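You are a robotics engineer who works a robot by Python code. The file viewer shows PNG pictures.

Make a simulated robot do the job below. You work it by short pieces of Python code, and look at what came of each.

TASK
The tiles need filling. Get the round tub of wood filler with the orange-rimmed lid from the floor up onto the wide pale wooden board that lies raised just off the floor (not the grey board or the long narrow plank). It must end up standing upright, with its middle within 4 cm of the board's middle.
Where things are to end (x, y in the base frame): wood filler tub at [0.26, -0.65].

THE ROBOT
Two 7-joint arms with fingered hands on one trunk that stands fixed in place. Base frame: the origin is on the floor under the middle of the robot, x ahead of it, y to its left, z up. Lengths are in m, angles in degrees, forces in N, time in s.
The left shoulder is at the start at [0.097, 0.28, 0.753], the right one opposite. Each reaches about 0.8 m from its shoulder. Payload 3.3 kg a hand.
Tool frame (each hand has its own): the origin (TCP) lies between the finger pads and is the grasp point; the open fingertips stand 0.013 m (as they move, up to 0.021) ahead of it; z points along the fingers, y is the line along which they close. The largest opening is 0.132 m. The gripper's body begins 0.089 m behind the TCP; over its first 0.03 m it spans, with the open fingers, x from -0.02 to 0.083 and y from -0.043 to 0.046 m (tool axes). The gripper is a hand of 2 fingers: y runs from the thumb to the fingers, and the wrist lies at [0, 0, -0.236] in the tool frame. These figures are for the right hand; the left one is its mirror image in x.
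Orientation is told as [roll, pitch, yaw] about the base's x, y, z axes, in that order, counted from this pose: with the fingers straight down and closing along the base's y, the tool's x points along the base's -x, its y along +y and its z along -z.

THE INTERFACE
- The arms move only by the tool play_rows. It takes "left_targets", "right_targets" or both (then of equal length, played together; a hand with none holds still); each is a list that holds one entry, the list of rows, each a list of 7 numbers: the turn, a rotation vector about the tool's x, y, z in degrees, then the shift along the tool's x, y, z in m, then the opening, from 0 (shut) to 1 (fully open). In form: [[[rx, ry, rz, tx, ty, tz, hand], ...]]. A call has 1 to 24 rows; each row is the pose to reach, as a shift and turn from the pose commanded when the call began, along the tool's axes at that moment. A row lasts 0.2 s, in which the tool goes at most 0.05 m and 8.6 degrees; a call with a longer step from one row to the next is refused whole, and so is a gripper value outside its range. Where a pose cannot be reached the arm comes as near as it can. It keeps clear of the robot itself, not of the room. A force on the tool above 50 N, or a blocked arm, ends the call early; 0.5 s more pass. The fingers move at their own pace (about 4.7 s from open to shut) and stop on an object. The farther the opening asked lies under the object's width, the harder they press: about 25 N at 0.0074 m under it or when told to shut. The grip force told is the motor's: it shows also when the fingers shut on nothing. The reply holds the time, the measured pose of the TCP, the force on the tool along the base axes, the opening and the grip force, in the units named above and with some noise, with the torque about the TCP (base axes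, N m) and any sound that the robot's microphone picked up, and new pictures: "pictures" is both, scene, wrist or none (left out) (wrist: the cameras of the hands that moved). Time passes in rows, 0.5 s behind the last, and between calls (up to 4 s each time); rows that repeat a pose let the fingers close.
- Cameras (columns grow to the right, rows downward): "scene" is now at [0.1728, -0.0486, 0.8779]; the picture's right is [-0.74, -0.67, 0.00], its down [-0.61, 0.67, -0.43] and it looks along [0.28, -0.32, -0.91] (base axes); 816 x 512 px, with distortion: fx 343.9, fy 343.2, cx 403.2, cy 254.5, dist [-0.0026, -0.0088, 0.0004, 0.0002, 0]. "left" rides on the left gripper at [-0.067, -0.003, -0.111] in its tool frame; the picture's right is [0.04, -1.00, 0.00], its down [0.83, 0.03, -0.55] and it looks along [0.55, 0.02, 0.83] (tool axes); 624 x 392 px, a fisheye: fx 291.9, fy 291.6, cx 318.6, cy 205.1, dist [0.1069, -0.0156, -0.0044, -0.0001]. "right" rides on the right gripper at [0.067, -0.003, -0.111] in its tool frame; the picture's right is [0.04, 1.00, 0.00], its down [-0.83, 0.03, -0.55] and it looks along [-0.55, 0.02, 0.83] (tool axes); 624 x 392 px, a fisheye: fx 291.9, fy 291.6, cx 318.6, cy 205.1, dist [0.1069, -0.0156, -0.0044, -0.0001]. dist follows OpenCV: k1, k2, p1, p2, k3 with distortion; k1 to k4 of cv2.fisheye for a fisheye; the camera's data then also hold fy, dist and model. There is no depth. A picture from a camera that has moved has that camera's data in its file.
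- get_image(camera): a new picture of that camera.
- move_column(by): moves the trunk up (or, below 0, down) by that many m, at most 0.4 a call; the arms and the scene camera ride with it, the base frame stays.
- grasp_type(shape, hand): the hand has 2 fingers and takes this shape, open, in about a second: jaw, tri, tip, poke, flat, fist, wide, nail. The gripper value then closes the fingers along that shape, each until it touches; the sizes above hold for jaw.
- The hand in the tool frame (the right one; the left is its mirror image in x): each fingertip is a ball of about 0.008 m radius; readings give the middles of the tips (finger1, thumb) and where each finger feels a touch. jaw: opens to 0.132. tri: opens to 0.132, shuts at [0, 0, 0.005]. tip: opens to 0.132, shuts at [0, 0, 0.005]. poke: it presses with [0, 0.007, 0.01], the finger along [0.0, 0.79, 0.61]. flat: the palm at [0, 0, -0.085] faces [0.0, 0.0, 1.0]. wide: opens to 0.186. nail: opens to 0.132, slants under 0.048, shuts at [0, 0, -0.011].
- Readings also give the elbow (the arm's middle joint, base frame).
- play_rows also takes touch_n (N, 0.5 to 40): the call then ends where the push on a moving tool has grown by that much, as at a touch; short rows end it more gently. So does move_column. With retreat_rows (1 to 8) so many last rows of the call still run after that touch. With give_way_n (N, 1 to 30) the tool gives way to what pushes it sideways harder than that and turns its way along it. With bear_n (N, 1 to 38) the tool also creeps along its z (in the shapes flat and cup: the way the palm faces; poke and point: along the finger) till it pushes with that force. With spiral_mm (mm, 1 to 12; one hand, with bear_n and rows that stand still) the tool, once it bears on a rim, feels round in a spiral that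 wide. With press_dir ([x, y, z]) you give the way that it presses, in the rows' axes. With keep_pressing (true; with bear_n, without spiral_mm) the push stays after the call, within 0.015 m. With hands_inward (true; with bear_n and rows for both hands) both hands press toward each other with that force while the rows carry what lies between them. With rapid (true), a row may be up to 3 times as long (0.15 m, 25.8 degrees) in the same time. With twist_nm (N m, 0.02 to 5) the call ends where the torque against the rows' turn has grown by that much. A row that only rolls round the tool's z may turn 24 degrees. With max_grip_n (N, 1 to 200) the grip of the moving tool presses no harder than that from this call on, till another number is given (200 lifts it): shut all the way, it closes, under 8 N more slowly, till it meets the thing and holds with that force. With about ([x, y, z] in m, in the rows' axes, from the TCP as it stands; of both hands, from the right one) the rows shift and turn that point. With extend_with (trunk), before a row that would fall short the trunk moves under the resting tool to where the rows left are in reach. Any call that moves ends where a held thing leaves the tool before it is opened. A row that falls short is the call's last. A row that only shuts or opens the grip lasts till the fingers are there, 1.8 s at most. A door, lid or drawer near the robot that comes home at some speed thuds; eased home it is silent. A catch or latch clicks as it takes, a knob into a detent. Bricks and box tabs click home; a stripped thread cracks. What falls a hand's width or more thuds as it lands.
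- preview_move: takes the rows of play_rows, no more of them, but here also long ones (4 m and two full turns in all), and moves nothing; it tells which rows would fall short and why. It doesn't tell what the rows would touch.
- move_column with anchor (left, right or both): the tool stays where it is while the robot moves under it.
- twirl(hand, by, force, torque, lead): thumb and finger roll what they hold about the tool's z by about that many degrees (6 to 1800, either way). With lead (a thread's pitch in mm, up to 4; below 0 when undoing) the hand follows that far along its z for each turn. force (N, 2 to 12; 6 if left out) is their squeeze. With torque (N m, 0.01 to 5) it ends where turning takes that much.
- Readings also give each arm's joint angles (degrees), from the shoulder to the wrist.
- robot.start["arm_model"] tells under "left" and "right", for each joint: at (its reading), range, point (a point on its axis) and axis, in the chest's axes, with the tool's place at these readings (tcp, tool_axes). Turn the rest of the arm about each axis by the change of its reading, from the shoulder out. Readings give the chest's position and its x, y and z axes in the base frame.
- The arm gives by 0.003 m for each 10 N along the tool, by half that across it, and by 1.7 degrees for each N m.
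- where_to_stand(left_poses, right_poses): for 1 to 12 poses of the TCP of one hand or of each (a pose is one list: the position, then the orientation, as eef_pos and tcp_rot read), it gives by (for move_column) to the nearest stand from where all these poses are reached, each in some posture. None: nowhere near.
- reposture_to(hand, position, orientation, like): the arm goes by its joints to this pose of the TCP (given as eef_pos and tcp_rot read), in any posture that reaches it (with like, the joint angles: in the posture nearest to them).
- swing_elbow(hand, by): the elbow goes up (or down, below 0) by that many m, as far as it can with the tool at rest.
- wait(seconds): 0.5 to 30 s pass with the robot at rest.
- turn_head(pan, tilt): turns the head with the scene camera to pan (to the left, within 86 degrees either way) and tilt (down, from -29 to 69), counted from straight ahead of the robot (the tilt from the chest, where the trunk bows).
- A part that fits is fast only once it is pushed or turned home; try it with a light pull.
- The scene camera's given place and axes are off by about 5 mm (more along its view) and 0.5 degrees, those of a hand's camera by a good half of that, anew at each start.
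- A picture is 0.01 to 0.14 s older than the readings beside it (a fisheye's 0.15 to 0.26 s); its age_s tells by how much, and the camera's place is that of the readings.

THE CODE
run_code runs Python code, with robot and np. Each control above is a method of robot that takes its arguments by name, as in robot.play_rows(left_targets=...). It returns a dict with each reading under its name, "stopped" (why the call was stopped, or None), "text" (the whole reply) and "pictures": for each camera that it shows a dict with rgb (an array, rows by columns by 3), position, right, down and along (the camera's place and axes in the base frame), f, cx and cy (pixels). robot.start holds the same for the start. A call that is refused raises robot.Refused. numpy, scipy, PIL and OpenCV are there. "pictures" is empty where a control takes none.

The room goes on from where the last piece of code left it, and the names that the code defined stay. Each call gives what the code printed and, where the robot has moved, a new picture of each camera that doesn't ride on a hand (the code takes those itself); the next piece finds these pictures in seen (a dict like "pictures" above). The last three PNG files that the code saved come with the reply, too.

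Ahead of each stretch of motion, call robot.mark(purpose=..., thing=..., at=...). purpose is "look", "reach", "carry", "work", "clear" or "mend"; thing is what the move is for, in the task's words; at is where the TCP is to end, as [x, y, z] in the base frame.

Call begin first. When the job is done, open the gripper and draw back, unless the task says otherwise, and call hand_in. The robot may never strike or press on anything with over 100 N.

Request:
begin()

```text
The code runs in /workdir/runs/start0.
time_s: 0.0
left_eef_pos: [0.2811, -0.0268, 0.2789]
left_tcp_rot: [0.0, 0.0, 0.0]
left_ft_force: [1.0, 0.3, -1.0]
left_moment: [0.03, -0.01, 0.0]
left_opening: 0.1321
left_grasp_force: 0.1
left_shape: jaw
left_fingertips: [[0.0, 0.074, 0.0044], [-0.0002, -0.0757, 0.0048]]
left_joint angles: [81.5, -17.4, -100.8, 79.7, -83.5, -28.3, -81.8]
left_elbow: [0.3256, 0.1697, 0.6148]
right_eef_pos: [0.2845, -0.3541, 0.2385]
right_tcp_rot: [0.1, 0.0, 0.0]
right_ft_force: [0.2, -0.2, 0.5]
right_moment: [-0.01, -0.02, 0.04]
right_opening: 0.132
right_grasp_force: 0.0
right_shape: jaw
right_fingertips: [[-0.0001, 0.0734, 0.0047], [0.0009, -0.0741, 0.0052]]
right_joint angles: [27.9, 51.5, -32.9, 112.0, -83.5, -44.5, 32.9]
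right_elbow: [0.1398, -0.5002, 0.5618]
trunk travel left (down, up): [-0.041, 0.72]
chest position: [0.0816, -0.0024, 0.7585]
chest axes: [[0.9267, 0.001, -0.3757], [-0.0002, 1.0, 0.0022], [0.3757, -0.0019, 0.9267]]
head pan, tilt: [-47.7, 64.6]
at 0 s; pictures: scene
```

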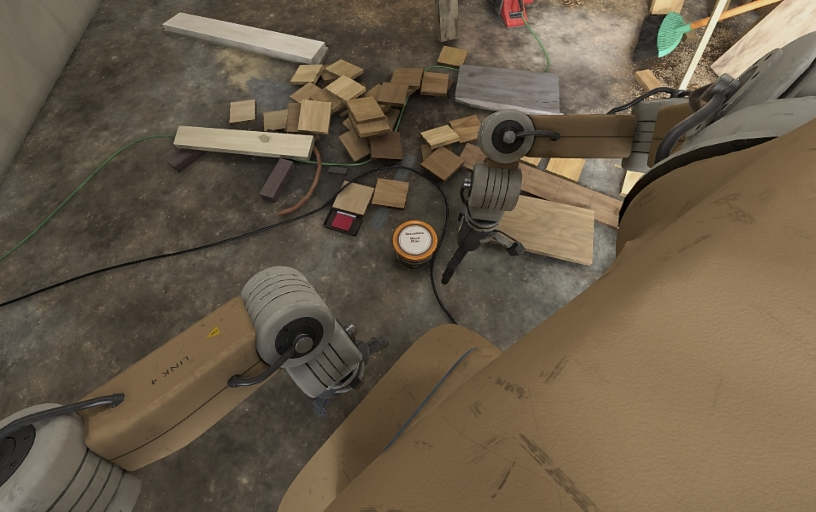

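```python
from PIL import Image
import cv2, json
print(robot.start.keys())
for k,v in robot.start.items():
    if k not in('pictures','text'): print(k,v)
s=robot.get_image(camera='scene')
print(s.keys())
P=s['pictures']['scene'] if 'pictures' in s else s
print({k:v for k,v in P.items() if k!='rgb'})
S0=P
im=Image.fromarray(P['rgb'])
im.crop((360,140,660,330)).resize((1500,950),Image.LANCZOS).save('a.png')
r=robot.get_image(camera='right'); R0=r['pictures']['right'] if 'pictures' in r else r
l=robot.get_image(camera='left'); L0=l['pictures']['left'] if 'pictures' in l else l
print({k:v for k,v in R0.items() if k!='rgb'})
print({k:v for k,v in L0.items() if k!='rgb'})
Image.fromarray(R0['rgb']).resize((1248,784),Image.LANCZOS).save('b.png')
Image.fromarray(L0['rgb']).resize((1248,784),Image.LANCZOS).save('c.png')
```

```text
dict_keys(['stopped', 'text', 'time_s', 'left_eef_pos', 'left_tcp_rot', 'left_ft_force', 'left_moment', 'left_opening', 'left_grasp_force', 'left_shape', 'left_fingertips', 'left_joint angles', 'left_elbow', 'right_eef_pos', 'right_tcp_rot', 'right_ft_force', 'right_moment', 'right_opening', 'right_grasp_force', 'right_shape', 'right_fingertips', 'right_joint angles', 'right_elbow', 'trunk travel left (down, up)', 'chest position', 'chest axes', 'head pan, tilt', 'pictures', 'arm_model'])
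stopped None
time_s 0.0
left_eef_pos [0.2811, -0.0268, 0.2789]
left_tcp_rot [0.0, 0.0, 0.0]
left_ft_force [1.0, 0.3, -1.0]
left_moment [0.03, -0.01, 0.0]
left_opening 0.1321
left_grasp_force 0.1
left_shape jaw
left_fingertips [[0.0, 0.074, 0.0044], [-0.0002, -0.0757, 0.0048]]
left_joint angles [81.5, -17.4, -100.8, 79.7, -83.5, -28.3, -81.8]
left_elbow [0.3256, 0.1697, 0.6148]
right_eef_pos [0.2845, -0.3541, 0.2385]
right_tcp_rot [0.1, 0.0, 0.0]
right_ft_force [0.2, -0.2, 0.5]
right_moment [-0.01, -0.02, 0.04]
right_opening 0.132
right_grasp_force 0.0
right_shape jaw
right_fingertips [[-0.0001, 0.0734, 0.0047], [0.0009, -0.0741, 0.0052]]
right_joint angles [27.9, 51.5, -32.9, 112.0, -83.5, -44.5, 32.9]
right_elbow [0.1398, -0.5002, 0.5618]
trunk travel left (down, up) [-0.041, 0.72]
chest position [0.0816, -0.0024, 0.7585]
chest axes [[0.9267, 0.001, -0.3757], [-0.0002, 1.0, 0.0022], [0.3757, -0.0019, 0.9267]]
head pan, tilt [-47.7, 64.6]
arm_model {'left': {'at': [81.53, -17.41, -100.79, 79.67, -83.46, -28.31, -81.78], 'range': [[-66.0, 170.0], [-23.0, 147.0], [-147.0, 147.0], [2.0, 144.0], [-84.0, 84.0], [-115.0, 115.0], [-172.0, 172.0]], 'point': [[0.0166, 0.2158, -0.0005], [0.0166, 0.2819, -0.0006], [0.0991, 0.2556, -0.0124], [0.2825, 0.1679, -0.0441], [0.2819, -0.029, -0.0795], [0.2748, -0.0244, -0.1498], [0.2957, -0.0246, -0.2007]], 'axis': [[-0.0008, -1.0, 0.002], [0.1429, 0.0019, 0.9897], [-0.9442, 0.3002, 0.1357], [-0.0847, 0.1767, -0.9806], [-0.9859, 0.1273, 0.1082], [0.1334, 0.9898, 0.0507], [-0.3791, 0.0037, 0.9254]], 'slides': [False, False, False, False, False, False, False], 'tcp': [0.3644, -0.0253, -0.3685], 'tool_axes': [[-0.9254, -0.0003, -0.3791], [0.0011, 1.0, -0.0035], [0.3791, -0.0037, -0.9254]]}, 'right': {'at': [27.89, 51.54, -32.95, 111.97, -83.5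, -44.53, 32.91], 'range': [[-66.0, 170.0], [-23.0, 147.0], [-147.0, 147.0], [2.0, 144.0], [-84.0, 84.0], [-115.0, 115.0], [-172.0, 172.0]], 'point': [[0.0162, -0.2125, 0.0004], [0.0162, -0.2786, 0.0005], [0.0417, -0.3471, -0.0472], [0.1281, -0.4974, -0.1581], [0.2968, -0.3944, -0.1281], [0.2911, -0.3529, -0.1852], [0.3119, -0.3531, -0.2361]], 'axis': [[-0.0008, -1.0, 0.002], [-0.8817, -0.0002, -0.4718], [0.2928, -0.7844, -0.5468], [0.1691, -0.5204, 0.837], [0.6236, -0.6011, -0.4997], [0.7775, 0.5437, 0.3162], [0.3791, -0.004, -0.9253]], 'slides': [False, False, False, False, False, False, False], 'tcp': [0.3807, -0.3539, -0.4039], 'tool_axes': [[-0.9253, -0.0004, -0.3791], [0.0012, 1.0, -0.0038], [0.3791, -0.004, -0.9253]]}}
dict_keys(['stopped', 'text', 'taken', 'pictures'])
{'position': array([ 0.1728, -0.0486,  0.8779]), 'right': array([-0.7397, -0.6729,  0.0018]), 'down': array([-0.6096,  0.6689, -0.4254]), 'along': array([ 0.285 , -0.3158, -0.905 ]), 'f': 343.9, 'cx': 403.2, 'cy': 254.5, 'fy': 343.2, 'dist': array([-0.0026, -0.0088,  0.0004,  0.0002,  0.    ]), 'model': 'radial', 'age_s': 0.107}
{'position': array([ 0.216 , -0.3568,  0.3478]), 'right': array([-4.190e-02,  9.991e-01,  4.000e-04]), 'down': array([0.8328, 0.0347, 0.5524]), 'along': array([ 0.5519,  0.0234, -0.8336]), 'f': 291.9, 'cx': 318.6, 'cy': 205.1, 'fy': 291.6, 'dist': array([ 1.069e-01, -1.560e-02, -4.400e-03, -1.000e-04]), 'model': 'fisheye', 'age_s': 0.222}
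{'position': array([ 0.3489, -0.0289,  0.3884]), 'right': array([-4.270e-02, -9.991e-01, -6.000e-04]), 'down': array([-0.8324,  0.0352,  0.5531]), 'along': array([-0.5525,  0.0241, -0.8332]), 'f': 291.9, 'cx': 318.6, 'cy': 205.1, 'fy': 291.6, 'dist': array([ 1.069e-01, -1.560e-02, -4.400e-03, -1.000e-04]), 'model': 'fisheye', 'age_s': 0.215}
at 0 s; pictures: a.png, b.png, c.png
```

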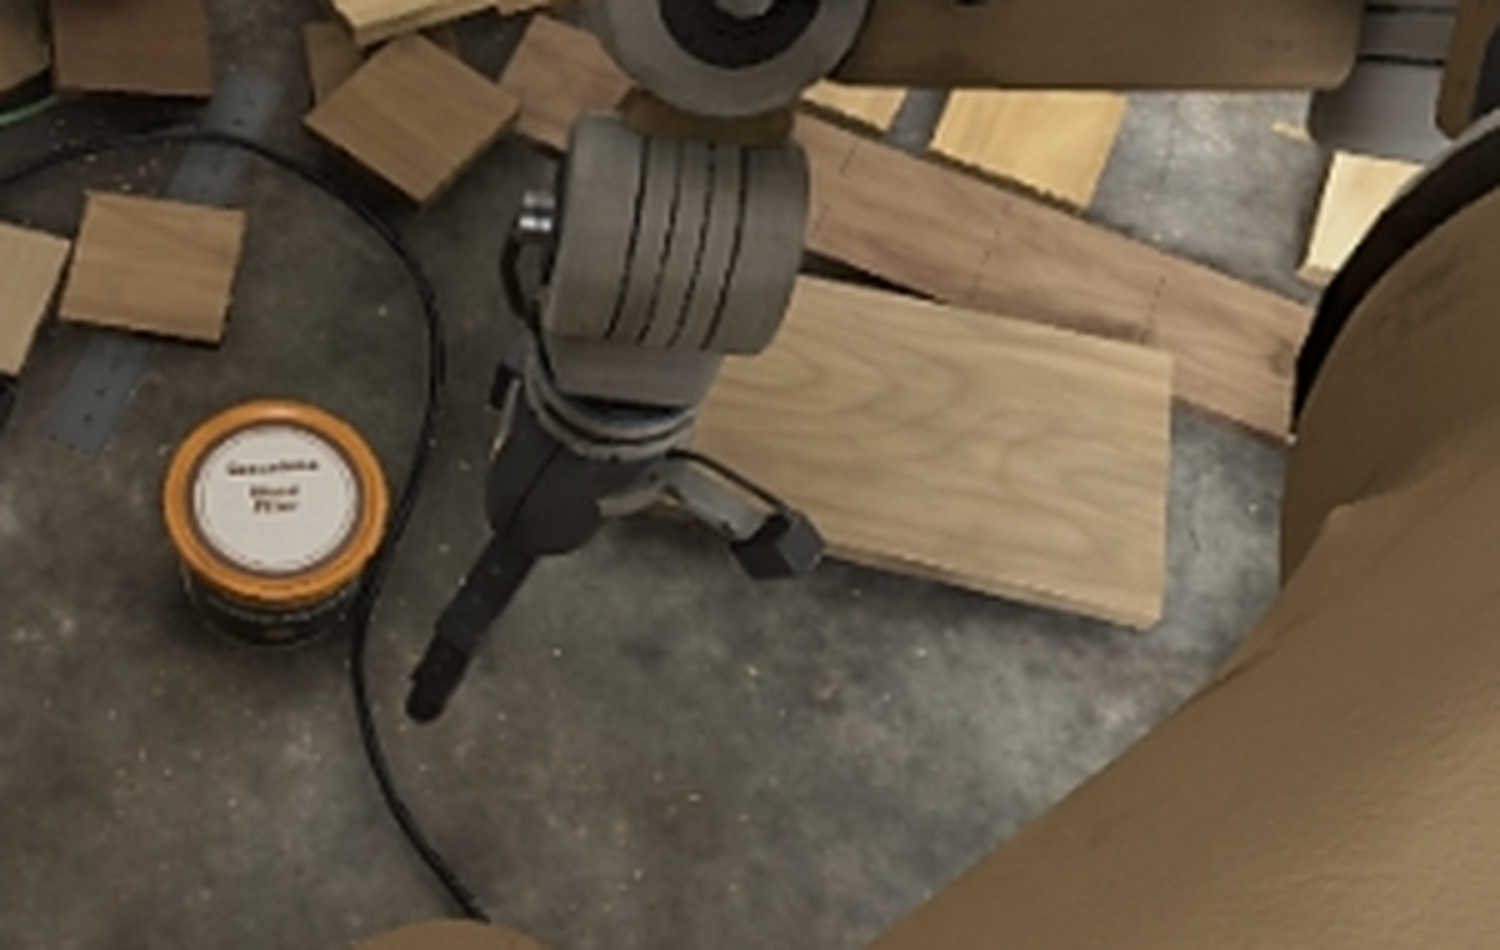

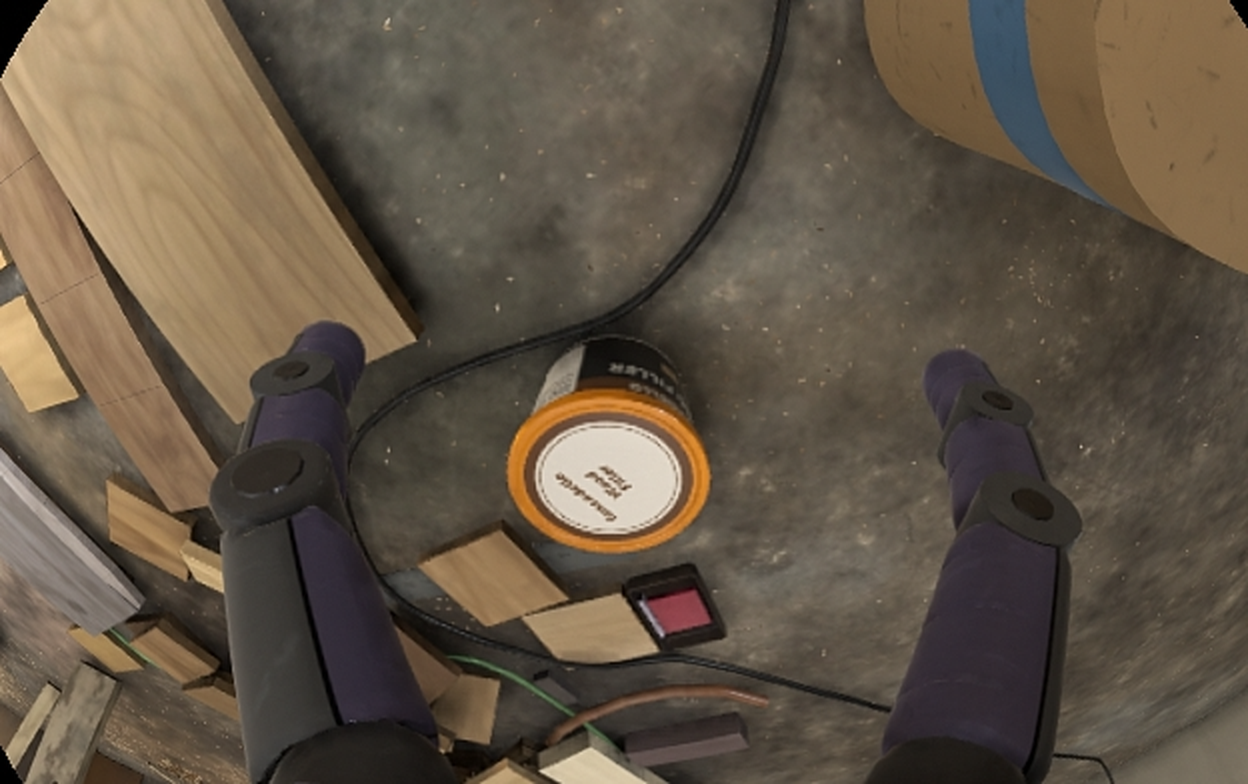

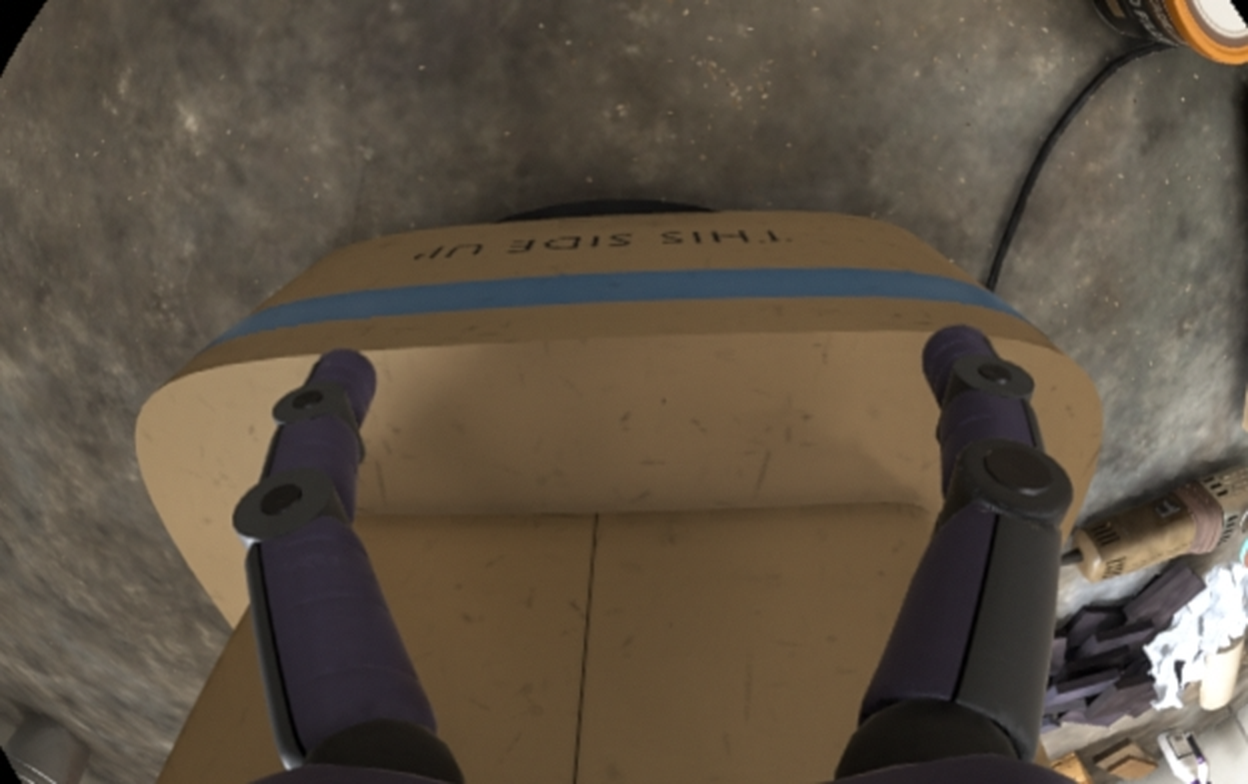

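```python
from scipy.optimize import least_squares
from scipy.spatial.transform import Rotation as Rot
def K(P): return np.array([[P['f'],0,P['cx']],[0,P['fy'],P['cy']],[0,0,1.]])
def Rm(P): return np.array([P['right'],P['down'],P['along']]).T
def rays(P,uv):
    uv=np.array(uv,float).reshape(-1,1,2)
    if P['model']=='fisheye': n=cv2.fisheye.undistortPoints(uv,K(P),np.array(P['dist'],float))
    else: n=cv2.undistortPoints(uv,K(P),np.array(P['dist'],float))
    n=np.c_[n.reshape(-1,2),np.ones(len(uv))]@Rm(P).T
    return n/np.linalg.norm(n,axis=1)[:,None]
def proj(P,X):
    X=(np.array(X,float).reshape(-1,3)-P['position'])@Rm(P)
    if P['model']=='fisheye': return cv2.fisheye.projectPoints(X.reshape(-1,1,3),np.zeros(3),np.zeros(3),K(P),np.array(P['dist'],float))[0].reshape(-1,2)
    return cv2.projectPoints(X,np.zeros(3),np.zeros(3),K(P),np.array(P['dist'],float))[0].reshape(-1,2)
def onz(P,uv,z):
    d=rays(P,uv); return P['position']+d*((z-P['position'][2])/d[:,2])[:,None]
def tri(obs):
    A=np.zeros((3,3));b=np.zeros(3)
    for P,uv in obs:
        d=rays(P,uv)[0];M=np.eye(3)-np.outer(d,d);A+=M;b+=M@P['position']
    X=np.linalg.solve(A,b)
    return X,[ (proj(P,X)[0]-uv).round(1) for P,uv in obs]
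def sc(x,y): return np.array([360+(x+.5)/5-.5,140+(y+.5)/5-.5])
def h(x,y): return np.array([(x+.5)/2-.5,(y+.5)/2-.5])
print('lid',tri([(S0,sc(277,498)),(R0,h(609,477))]))
def orange(P,box):
    hsv=cv2.cvtColor(P['rgb'],cv2.COLOR_RGB2HSV)
    m=((hsv[...,0]>7)&(hsv[...,0]<22)&(hsv[...,1]>150)&(hsv[...,2]>90)).astype(np.uint8)
    mm=np.zeros_like(m); x0,y0,x1,y1=box; mm[y0:y1,x0:x1]=m[y0:y1,x0:x1]
    c,_=cv2.findContours(mm,cv2.RETR_EXTERNAL,cv2.CHAIN_APPROX_NONE)
    return max(c,key=cv2.contourArea).reshape(-1,2)
cs=orange(S0,(388,215,442,266)); cr=orange(R0,(248,188,360,282))
def circ(p):
    A=np.c_[2*p[:,:2],np.ones(len(p))];s=np.linalg.lstsq(A,(p[:,:2]**2).sum(1),rcond=None)[0]
    r=np.sqrt(s[2]+s[0]**2+s[1]**2);return s[:2].round(4),round(r,4),np.std(np.linalg.norm(p[:,:2]-s[:2],axis=1)).round(4)
for z in (.06,.07,.08,.09,.1,.11,.12):
    print(z,circ(onz(S0,cs,z)),circ(onz(R0,cr,z)))
for z in (0,.02,.03,.04,.05,.06):
    print(z,onz(S0,[sc(1171,355),sc(1160,615),sc(800,275),sc(830,545)],z)[:,:2].round(3).tolist(),onz(R0,[h(416,340),h(238,424),h(208,0),h(3,82)],z)[:,:2].round(3).tolist())
print('bottom',onz(R0,[h(612,336),h(560,356),h(665,356)],0),onz(S0,[sc(275,648)],0))
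Image.fromarray(R0['rgb']).crop((230,150,380,290)).resize((1200,1120),Image.LANCZOS).save('a.png')
Image.fromarray(S0['rgb']).crop((380,210,450,280)).resize((980,980),Image.LANCZOS).save('b.png')
Image.fromarray(R0['rgb']).crop((0,0,240,260)).resize((1080,1170),Image.LANCZOS).save('c.png')
```

```text
lid (array([ 0.41954597, -0.36573909,  0.10937542]), [array([-0.1,  1.2]), array([-2.1,  1.9])])
0.06 (array([ 0.4392, -0.3883]), np.float64(0.0587), np.float64(0.0019)) (array([ 0.4603, -0.3658]), np.float64(0.067), np.float64(0.0011))
0.07 (array([ 0.4359, -0.3842]), np.float64(0.058), np.float64(0.0019)) (array([ 0.4518, -0.3655]), np.float64(0.0646), np.float64(0.0011))
0.08 (array([ 0.4327, -0.38  ]), np.float64(0.0573), np.float64(0.0019)) (array([ 0.4433, -0.3652]), np.float64(0.0623), np.float64(0.0011))
0.09 (array([ 0.4294, -0.3759]), np.float64(0.0566), np.float64(0.0019)) (array([ 0.4348, -0.3649]), np.float64(0.06), np.float64(0.001))
0.1 (array([ 0.4262, -0.3717]), np.float64(0.0559), np.float64(0.0018)) (array([ 0.4264, -0.3646]), np.float64(0.0576), np.float64(0.001))
0.11 (array([ 0.4229, -0.3676]), np.float64(0.0551), np.float64(0.0018)) (array([ 0.4179, -0.3643]), np.float64(0.0553), np.float64(0.0009))
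0.12 (array([ 0.4196, -0.3634]), np.float64(0.0544), np.float64(0.0018)) (array([ 0.4094, -0.3639]), np.float64(0.053), np.float64(0.0009))
0 [[0.124, -0.85], [0.043, -0.691], [0.322, -0.747], [0.204, -0.603]] [[0.395, -0.501], [0.473, -0.673], [0.165, -0.614], [0.177, -0.823]]
0.02 [[0.125, -0.831], [0.046, -0.677], [0.319, -0.731], [0.204, -0.591]] [[0.384, -0.493], [0.458, -0.655], [0.168, -0.599], [0.179, -0.796]]
0.03 [[0.125, -0.822], [0.048, -0.669], [0.317, -0.723], [0.203, -0.584]] [[0.379, -0.489], [0.451, -0.646], [0.169, -0.592], [0.18, -0.783]]
0.04 [[0.126, -0.813], [0.049, -0.662], [0.315, -0.715], [0.203, -0.578]] [[0.374, -0.485], [0.443, -0.637], [0.171, -0.584], [0.182, -0.769]]
0.05 [[0.127, -0.804], [0.05, -0.655], [0.313, -0.707], [0.202, -0.572]] [[0.369, -0.48], [0.436, -0.628], [0.172, -0.577], [0.183, -0.756]]
0.06 [[0.127, -0.795], [0.052, -0.647], [0.312, -0.699], [0.202, -0.565]] [[0.364, -0.476], [0.429, -0.619], [0.174, -0.569], [0.184, -0.743]]
bottom [[ 0.38770935 -0.36649941  0.        ]
 [ 0.40405001 -0.40142592  0.        ]
 [ 0.40123874 -0.33049495  0.        ]] [[ 0.39568163 -0.34288452  0.        ]]
at 0 s; pictures: a.png, b.png, c.png
```

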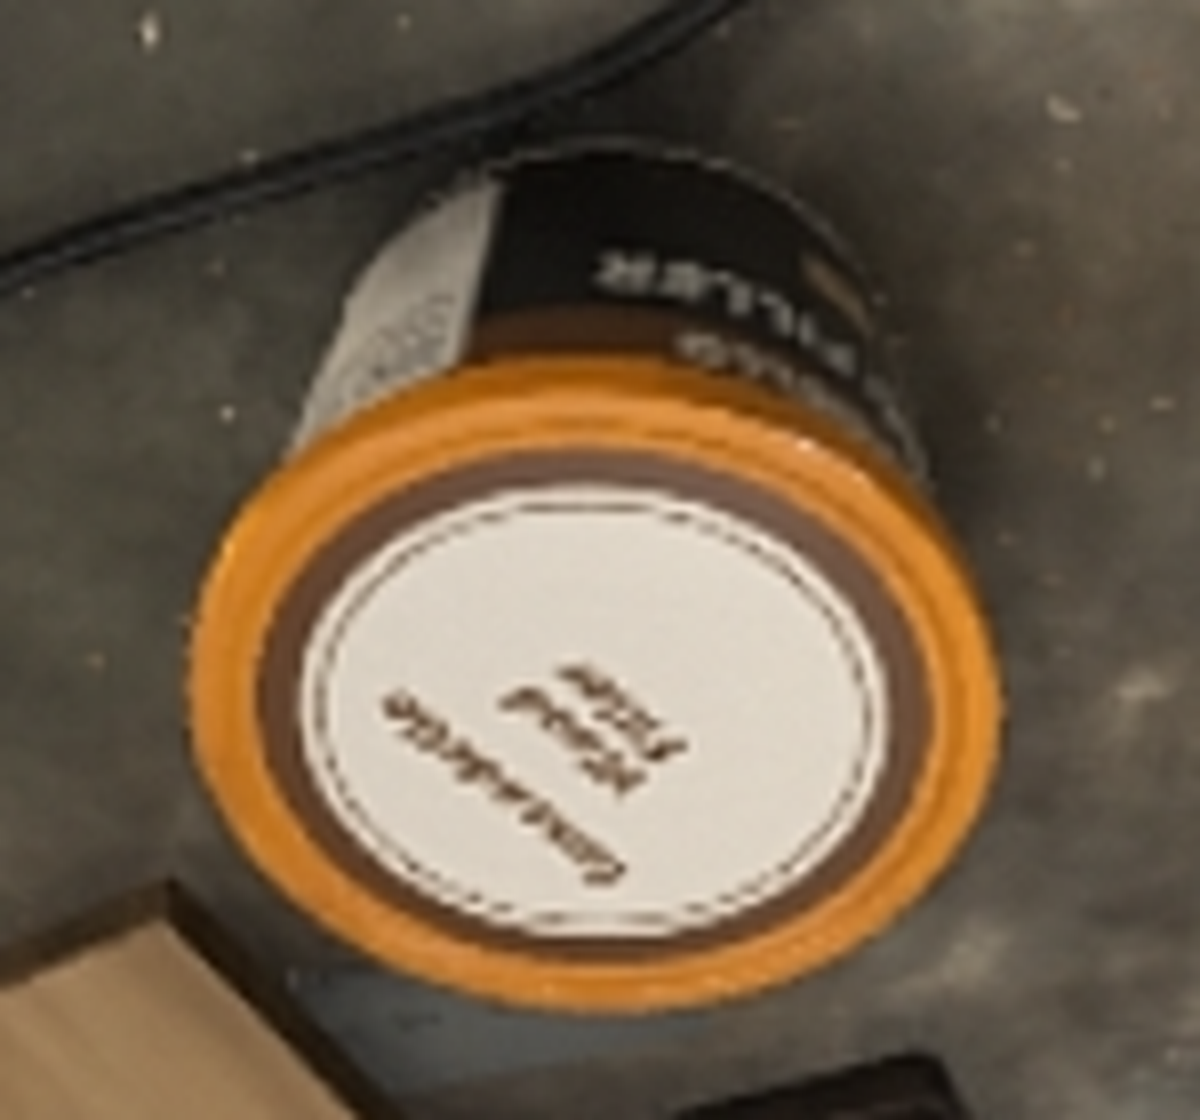

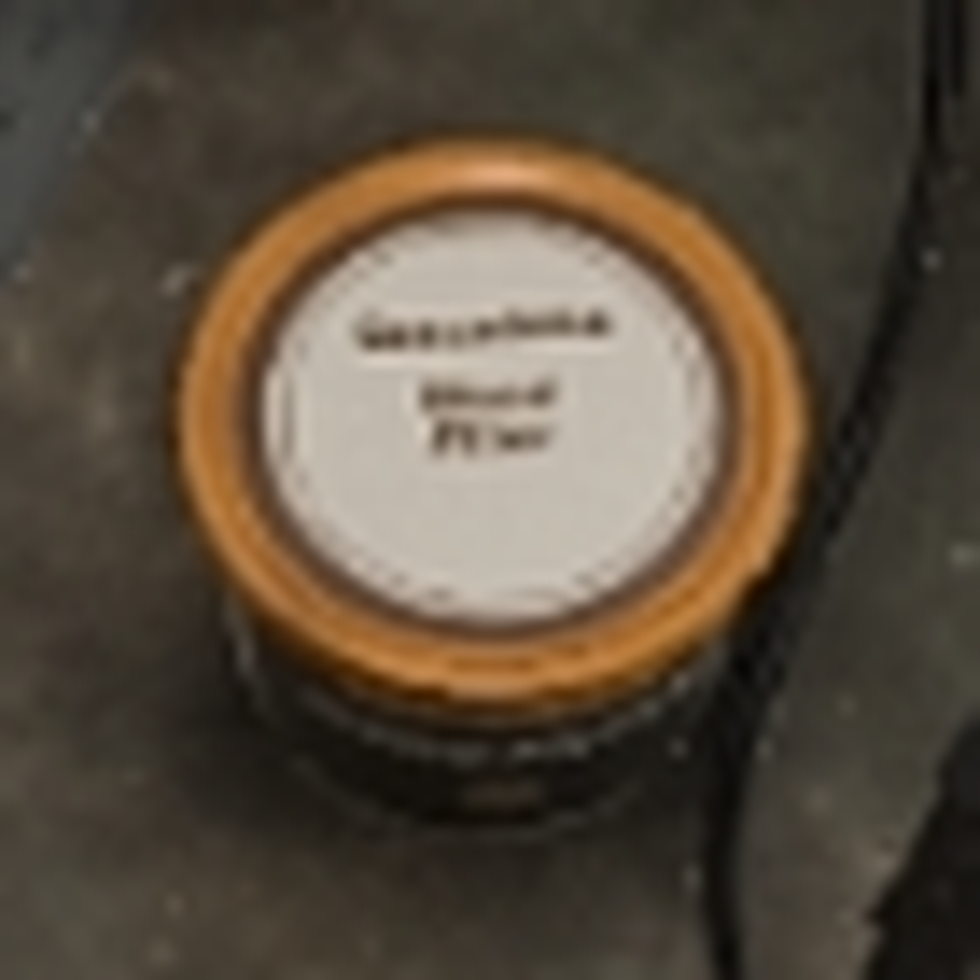

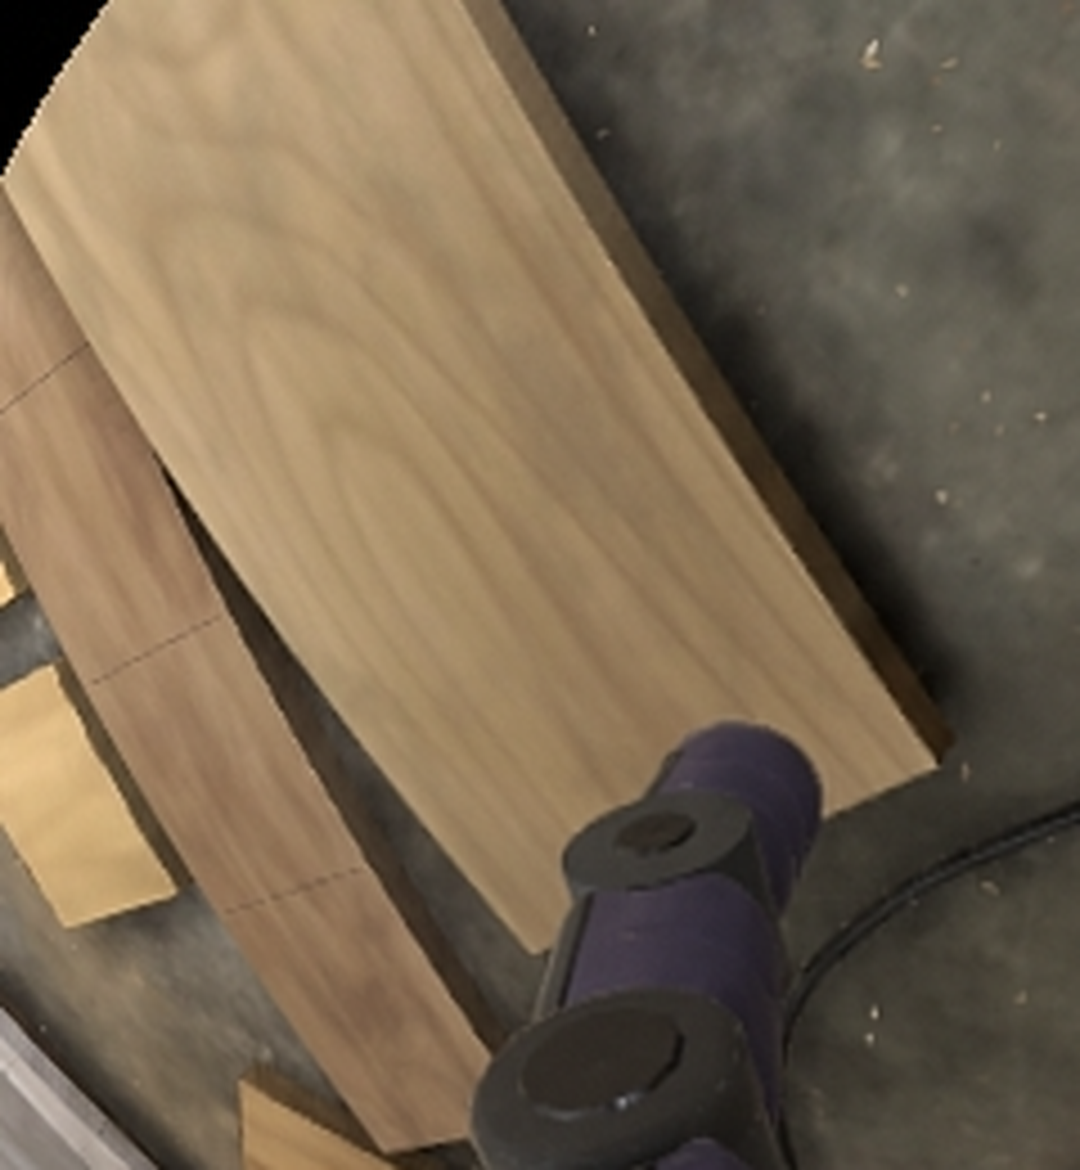

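```python
T=dict(R0); T.update(position=np.array([0.067,-0.003,-0.111]),right=np.array([.0419,.9991,0]),down=np.array([-.8328,.0347,-.5524]),along=np.array([-.5519,.0234,.8336]))
def onx(uv,x=0):
    d=rays(T,uv); return T['position']+d*((x-T['position'][0])/d[:,0])[:,None]
print(onx([h(*p) for p in [(335,322),(364,350),(352,400),(350,450),(346,500),(372,560),(400,650),(432,730)]]).round(3))
print(onx([h(*p) for p in [(950,350),(924,380),(938,430),(948,480),(956,530),(930,600),(905,680),(888,735)]]).round(3))
print(onx([h(290,370),h(265,470),h(997,400),h(1030,503)],0.011).round(3))
# joint fit of tub
def z8(x,y): return np.array([230+(x+.5)/8-.5,150+(y+.5)/8-.5])
bot=[z8(*p) for p in [(400,232),(450,190),(500,162),(560,145),(620,141),(700,155),(760,185),(820,235),(860,290)]]
print('bottom R',circ(onz(R0,bot,0)))
def z14(x,y): return np.array([380+(x+.5)/14-.5,210+(y+.5)/14-.5])
print('bottom S',circ(onz(S0,[z14(*p) for p in [(290,750),(350,800),(420,828),(490,836),(570,820),(640,780)]],0)))
def white(P,box):
    hsv=cv2.cvtColor(P['rgb'],cv2.COLOR_RGB2HSV)
    m=((hsv[...,1]<60)&(hsv[...,2]>150)).astype(np.uint8)
    mm=np.zeros_like(m); x0,y0,x1,y1=box; mm[y0:y1,x0:x1]=m[y0:y1,x0:x1]
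    c,_=cv2.findContours(mm,cv2.RETR_EXTERNAL,cv2.CHAIN_APPROX_NONE)
    return cv2.convexHull(max(c,key=cv2.contourArea)).reshape(-1,2)
ws=white(S0,(388,215,442,266)); wr=white(R0,(248,188,360,282))
for z in (.09,.1,.11): print(z,circ(onz(S0,ws,z)),circ(onz(R0,wr,z)))
for yaw in (0,-20,-40,20):
    print(yaw,robot.where_to_stand(right_poses=[[0.426,-0.365,0.16,0,0,yaw],[0.426,-0.365,0.065,0,0,yaw],[0.26,-0.65,0.11,0,0,yaw],[0.26,-0.65,0.24,0,0,yaw]])['text'])
R00=np.diag([-1.,1,-1])
def Rt(rpy): return Rot.from_euler('xyz',rpy,degrees=True).as_matrix()@R00
def rows(p0,r0,way):
    A=Rt(r0);out=[]
    for p,r,g in way:
        out.append([*Rot.from_matrix(A.T@Rt(r)).as_rotvec(degrees=True),*(A.T@(np.array(p)-p0)),g])
    return [[[float(v) for v in r] for r in out]]
p0=np.array(robot.start['right_eef_pos'])
print(robot.preview_move(right_targets=rows(p0,[0,0,0],[([.426,-.365,.16],[0,0,0],1),([.426,-.365,.065],[0,0,0],1),([.426,-.365,.17],[0,0,0],1),([.26,-.65,.17],[0,0,0],1),([.26,-.65,.10],[0,0,0],1)]))['text'])
```

```text
[[ 0.    -0.085  0.03 ]
 [ 0.    -0.069  0.014]
 [ 0.    -0.063 -0.01 ]
 [ 0.    -0.056 -0.027]
 [ 0.    -0.051 -0.041]
 [ 0.    -0.041 -0.054]
 [ 0.    -0.032 -0.069]
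 [ 0.    -0.025 -0.08 ]]
[[ 0.     0.089  0.027]
 [ 0.     0.072  0.009]
 [ 0.     0.066 -0.013]
 [ 0.     0.06  -0.03 ]
 [ 0.     0.056 -0.044]
 [ 0.     0.044 -0.059]
 [ 0.     0.035 -0.073]
 [ 0.     0.031 -0.08 ]]
[[ 0.011 -0.071 -0.016]
 [ 0.011 -0.059 -0.047]
 [ 0.011  0.074 -0.018]
 [ 0.011  0.063 -0.049]]
bottom R (array([ 0.4329, -0.365 ]), np.float64(0.0459), np.float64(0.0002))
bottom S (array([ 0.4293, -0.3769]), np.float64(0.0479), np.float64(0.0001))
0.09 (array([ 0.4288, -0.3758]), np.float64(0.0411), np.float64(0.0003)) (array([ 0.4366, -0.3648]), np.float64(0.0426), np.float64(0.0002))
0.1 (array([ 0.4255, -0.3717]), np.float64(0.0406), np.float64(0.0003)) (array([ 0.428 , -0.3645]), np.float64(0.0409), np.float64(0.0002))
0.11 (array([ 0.4223, -0.3675]), np.float64(0.0401), np.float64(0.0003)) (array([ 0.4195, -0.3642]), np.float64(0.0393), np.float64(0.0002))
0 by: None
-20 by: None
-40 by: None
20 by: None
right hand would fall short: row 2, 5 (row 2: the arm is stretched; short by 0.008 m and 0.0 degrees; no clear posture reaches the last pose from here; with extend_with the robot looks for a place from which the rows are in reach)
right fingertips at the last pose, as now bent (base frame): [[0.259, -0.577, 0.097], [0.259, -0.725, 0.097]]
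at 0 s; pictures: scene
```

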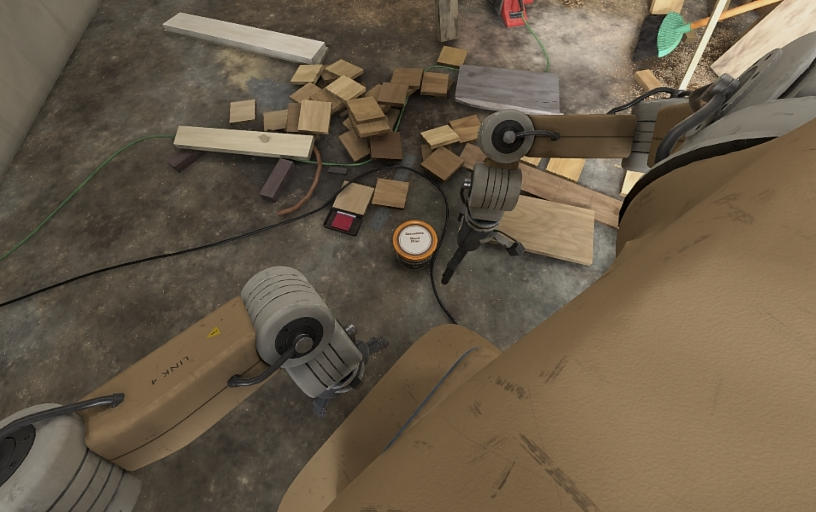

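```python
for pitch,y0,y1 in [(0,0,0),(0,0,-30),(0,-15,-50),(-8,0,-40),(-10,-10,-50),(-12,-15,-60),(-10,-30,-50)]:
    way=[([.432,-.366,.15],[0,pitch,y0],1),([.432,-.366,.076],[0,pitch,y0],1),([.432,-.366,.18],[0,pitch,y0],1),([.26,-.65,.18],[0,pitch,y1],1),([.255,-.65,.10],[0,pitch,y1],1),([.255,-.65,.24],[0,pitch,y1],1)]
    print(pitch,y0,y1,robot.preview_move(right_targets=rows(p0,[0,0,0],way))['text'])
    print('   ',robot.where_to_stand(right_poses=[[*w[0],*w[1]] for w in way])['text'])
```

```text
0 0 0 right hand would fall short: row 5 (row 5: the arm is stretched; short by 0.021 m and 0.0 degrees; another posture of the arm reaches the last pose; with extend_with the robot looks for a place from which the rows are in reach)
right fingertips at the last pose, as now bent (base frame): [[0.254, -0.577, 0.237], [0.254, -0.725, 0.237]]
    by: None
0 0 -30 right hand would fall short: row 5 (row 5: the arm is stretched; short by 0.021 m and 0.0 degrees; another posture of the arm reaches the last pose; with extend_with the robot looks for a place from which the rows are in reach)
right fingertips at the last pose, as now bent (base frame): [[0.291, -0.586, 0.237], [0.217, -0.715, 0.237]]
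    by: None
0 -15 -50 right hand would fall short: row 5 (row 5: the arm is stretched; short by 0.021 m and 0.0 degrees; another posture of the arm reaches the last pose; with extend_with the robot looks for a place from which the rows are in reach)
right fingertips at the last pose, as now bent (base frame): [[0.31, -0.603, 0.237], [0.197, -0.698, 0.237]]
    by: None
-8 0 -40 every row is in reach
right fingertips at the last pose, as now bent (base frame): [[0.302, -0.594, 0.237], [0.207, -0.708, 0.237]]
    by: None
-10 -10 -50 every row is in reach
right fingertips at the last pose, as now bent (base frame): [[0.311, -0.604, 0.237], [0.198, -0.699, 0.237]]
    by: None
-12 -15 -60 every row is in reach
right fingertips at the last pose, as now bent (base frame): [[0.318, -0.614, 0.237], [0.19, -0.688, 0.237]]
    by: None
-10 -30 -50 every row is in reach
right fingertips at the last pose, as now bent (base frame): [[0.311, -0.604, 0.237], [0.198, -0.699, 0.237]]
    by: None
at 0 s; pictures: scene
```

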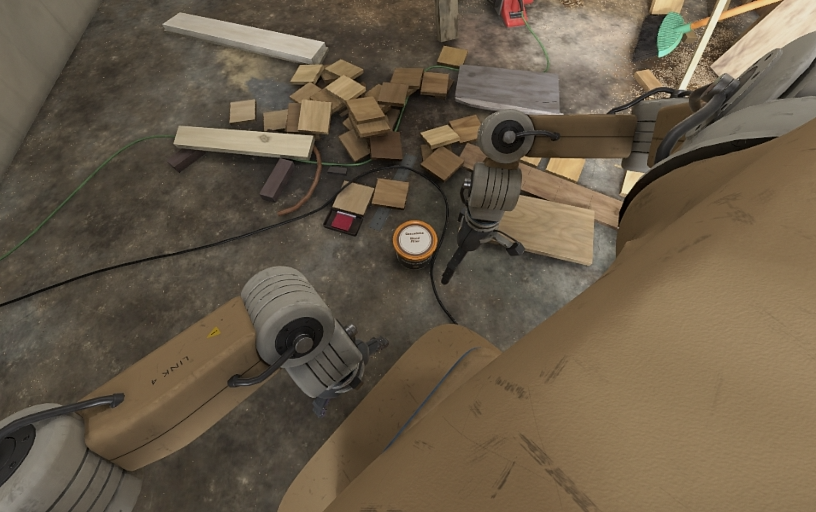

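```python
def ease(t): return 0.5-0.5*np.cos(np.pi*t)
def bez(pts,t):
    pts=[np.array(p,float) for p in pts]
    while len(pts)>1: pts=[a+(b-a)*t for a,b in zip(pts,pts[1:])]
    return pts[0]
def path(pts,ra,rb,n,g):
    d=np.array([bez(pts,t) for t in np.linspace(0,1,400)]);s=np.r_[0,np.cumsum(np.linalg.norm(np.diff(d,axis=0),axis=1))];s/=s[-1]
    w=[]
    for i in range(1,n+1):
        u=ease(i/n); w.append((np.array([np.interp(u,s,d[:,k]) for k in range(3)]),np.array(ra,float)+(np.array(rb,float)-ra)*u,g))
    return w
def show(r):
    print(r['stopped']); print('\n'.join(l for l in r['text'].split('\n') if not l.startswith('left')))
rg=np.array([0,-12,-15.]); rp=np.array([0,-12,-45.])
G=np.array([.432,-.366,.081]); pre=G-Rt(rg)[:,2]*0.06
print(robot.preview_move(right_targets=rows(p0,[0,0,0],[(pre,rg,1),(G-[0,0,.015],rg,1),([.432,-.366,.18],rg,1),([.26,-.65,.18],rp,1),([.26,-.655,.095],rp,1)]))['text'])
w=path([p0,[.39,-.358,.225],pre],[0,0,0],rg,9,1)
robot.mark(purpose='reach',thing='wood filler tub',at=G.tolist())
r=robot.play_rows(right_targets=rows(p0,[0,0,0],w)); show(r)
cp,crot=pre.copy(),rg.copy()
R1=robot.get_image(camera='right')['pictures']['right']
S1=robot.get_image(camera='scene')['pictures']['scene']
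print(pre,{k:v for k,v in R1.items() if k!='rgb'})
Image.fromarray(R1['rgb']).resize((1248,784),Image.LANCZOS).save('a.png')
Image.fromarray(S1['rgb']).crop((360,140,660,330)).resize((1500,950),Image.LANCZOS).save('b.png')
```

```text
every row is in reach
right fingertips at the last pose, as now bent (base frame): [[0.312, -0.604, 0.092], [0.207, -0.709, 0.092]]
None
time_s: 2.9
right_eef_pos: [0.4181, -0.3627, 0.1418]
right_tcp_rot: [-0.1, -11.8, -14.9]
right_ft_force: [-0.8, -0.2, 1.2]
right_moment: [0.01, 0.01, 0.02]
right_opening: 0.132
right_grasp_force: 0.0
right_shape: jaw
right_fingertips: [[-0.0001, 0.0734, 0.0047], [0.0009, -0.0741, 0.0052]]
right_joint angles: [40.1, 39.0, -48.2, 73.7, -39.9, -42.4, 5.7]
right_elbow: [0.1886, -0.4445, 0.5331]
right joints allow a turn about the tool's z of: [260.0, -240.0]
trunk travel left (down, up): [-0.041, 0.72]
chest position: [0.0818, -0.001, 0.7601]
chest axes: [[0.9269, 0.0008, -0.3752], [0.0, 1.0, 0.002], [0.3752, -0.0019, 0.9269]]
head pan, tilt: [-47.7, 64.6]
[ 0.41995036 -0.36277131  0.13968886] {'position': array([ 0.3334, -0.3429,  0.2362]), 'right': array([ 0.2192,  0.9756, -0.0115]), 'down': array([ 0.6859, -0.1456,  0.713 ]), 'along': array([ 0.6938, -0.1642, -0.7011]), 'f': 291.9, 'cx': 318.6, 'cy': 205.1, 'fy': 291.6, 'dist': array([ 1.069e-01, -1.560e-02, -4.400e-03, -1.000e-04]), 'model': 'fisheye', 'age_s': 0.205}
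at 3 s; pictures: scene, a.png, b.png
```

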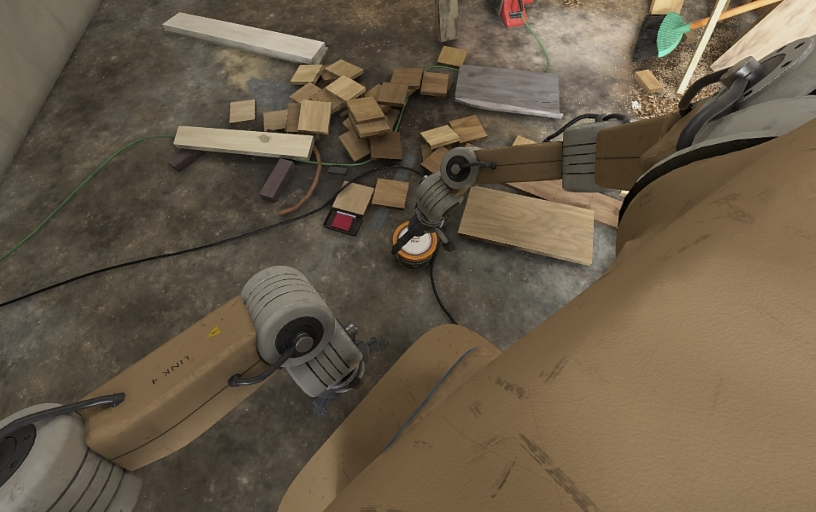

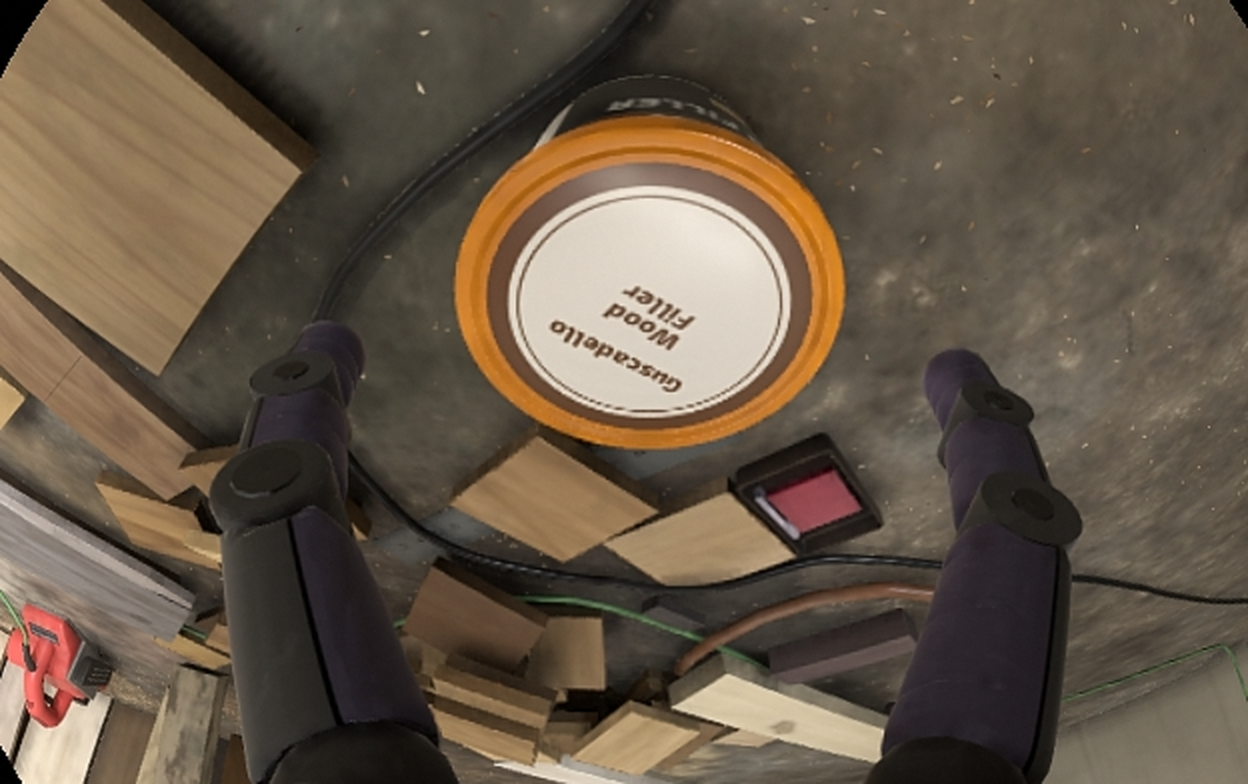

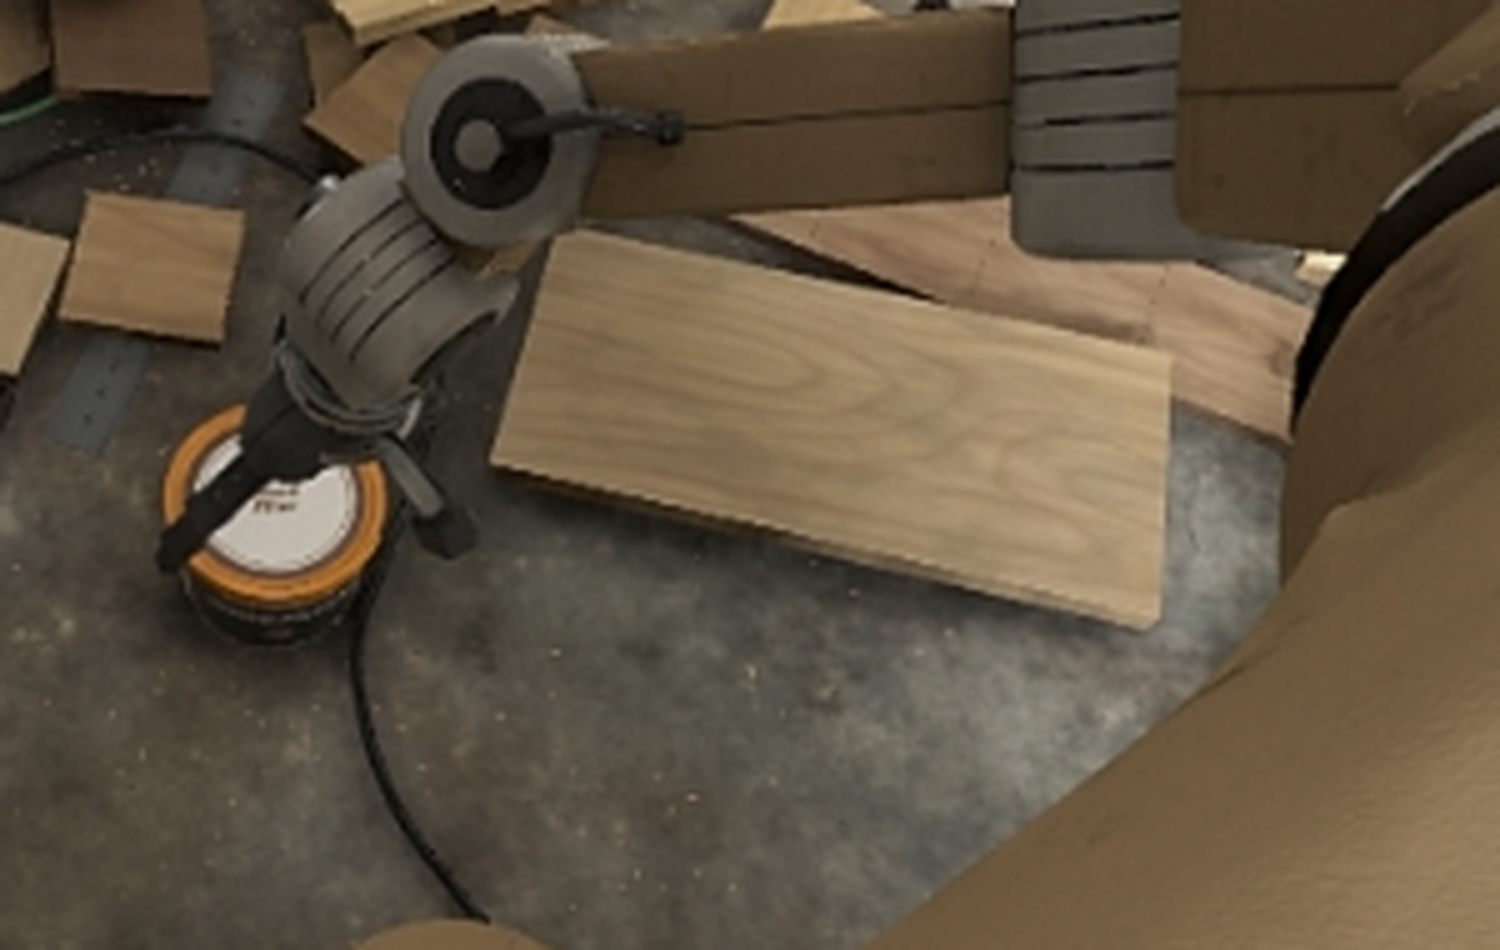

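```python
w1=white(R1,(240,80,410,220)); c1=orange(R1,(220,50,430,230))
for z in (.08,.085,.09,.095,.1,.105):
    print(z,'white',circ(onz(R0,wr,z)),circ(onz(R1,w1,z)),'rim',circ(onz(R1,c1,z)))
print('bottom',circ(onz(R1,[h(*p) for p in [(570,104),(595,86),(625,77),(655,75),(690,82),(720,97)]],0)))
print(tri([(R0,h(416,340)),(R1,h(303,172))]),tri([(R0,h(238,424)),(R1,h(159,376))]))
print(tri([(R0,h(416,340)),(R1,h(303,172)),(S1,sc(492,462))]),tri([(R0,h(238,424)),(R1,h(159,376)),(S1,sc(558,226))]))
print('lower corner',tri([(R0,h(425,330)),(R1,h(318,156))]))
for z in (.02,.03,.04,.05):
    c=onz(S1,[sc(492,462),sc(558,226),sc(1171,355),sc(1160,615)],z);print(z,c[:,:2].round(3).tolist(),c.mean(0))
Image.fromarray(R1['rgb']).crop((210,20,440,240)).resize((1150,1100),Image.LANCZOS).save('a.png')
```

```text
0.08 white (array([ 0.4452, -0.3651]), np.float64(0.0442), np.float64(0.0002)) (array([ 0.4455, -0.3662]), np.float64(0.0471), np.float64(0.0012)) rim (array([ 0.4457, -0.3662]), np.float64(0.0651), np.float64(0.0007))
0.085 white (array([ 0.4409, -0.3649]), np.float64(0.0434), np.float64(0.0002)) (array([ 0.4419, -0.3655]), np.float64(0.0456), np.float64(0.0011)) rim (array([ 0.4421, -0.3654]), np.float64(0.0631), np.float64(0.0007))
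0.09 white (array([ 0.4366, -0.3648]), np.float64(0.0426), np.float64(0.0002)) (array([ 0.4383, -0.3647]), np.float64(0.0441), np.float64(0.0011)) rim (array([ 0.4385, -0.3647]), np.float64(0.061), np.float64(0.0006))
0.095 white (array([ 0.4323, -0.3646]), np.float64(0.0417), np.float64(0.0002)) (array([ 0.4347, -0.364 ]), np.float64(0.0426), np.float64(0.0011)) rim (array([ 0.4349, -0.3639]), np.float64(0.0589), np.float64(0.0006))
0.1 white (array([ 0.428 , -0.3645]), np.float64(0.0409), np.float64(0.0002)) (array([ 0.4311, -0.3632]), np.float64(0.0411), np.float64(0.001)) rim (array([ 0.4313, -0.3632]), np.float64(0.0568), np.float64(0.0006))
0.105 white (array([ 0.4238, -0.3643]), np.float64(0.0401), np.float64(0.0002)) (array([ 0.4275, -0.3625]), np.float64(0.0396), np.float64(0.001)) rim (array([ 0.4277, -0.3625]), np.float64(0.0547), np.float64(0.0006))
bottom (array([ 0.437 , -0.3642]), np.float64(0.0492), np.float64(0.0002))
(array([ 0.37968782, -0.48919247,  0.03015383]), [array([-0.4,  0.4]), array([ 0.4, -0.9])]) (array([ 0.44816003, -0.64172936,  0.03584651]), [array([-0.3,  0.9]), array([ 0. , -1.3])])
(array([ 0.37528831, -0.48939266,  0.03669952]), [array([-2.7, -0.3]), array([-6.3, -2.3]), array([-2.8,  0.9])]) (array([ 0.44751858, -0.64693345,  0.03404304]), [array([-2.6, -0.3]), array([-2.2, -2. ]), array([-2.2,  0.3])])
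lower corner (array([ 0.37813884, -0.4866769 ,  0.01911636]), [array([-0.5,  0.5]), array([ 0.4, -1. ])])
0.02 [[0.375, -0.506], [0.448, -0.662], [0.124, -0.832], [0.045, -0.677]] [ 0.2482269  -0.66936474  0.02      ]
0.03 [[0.373, -0.5], [0.445, -0.655], [0.125, -0.823], [0.047, -0.67]] [ 0.24734831 -0.66213277  0.03      ]
0.04 [[0.37, -0.495], [0.441, -0.648], [0.126, -0.814], [0.048, -0.663]] [ 0.24646972 -0.6549008   0.04      ]
0.05 [[0.368, -0.49], [0.438, -0.641], [0.126, -0.805], [0.05, -0.655]] [ 0.24559114 -0.64766883  0.05      ]
at 3 s; pictures: a.png
```

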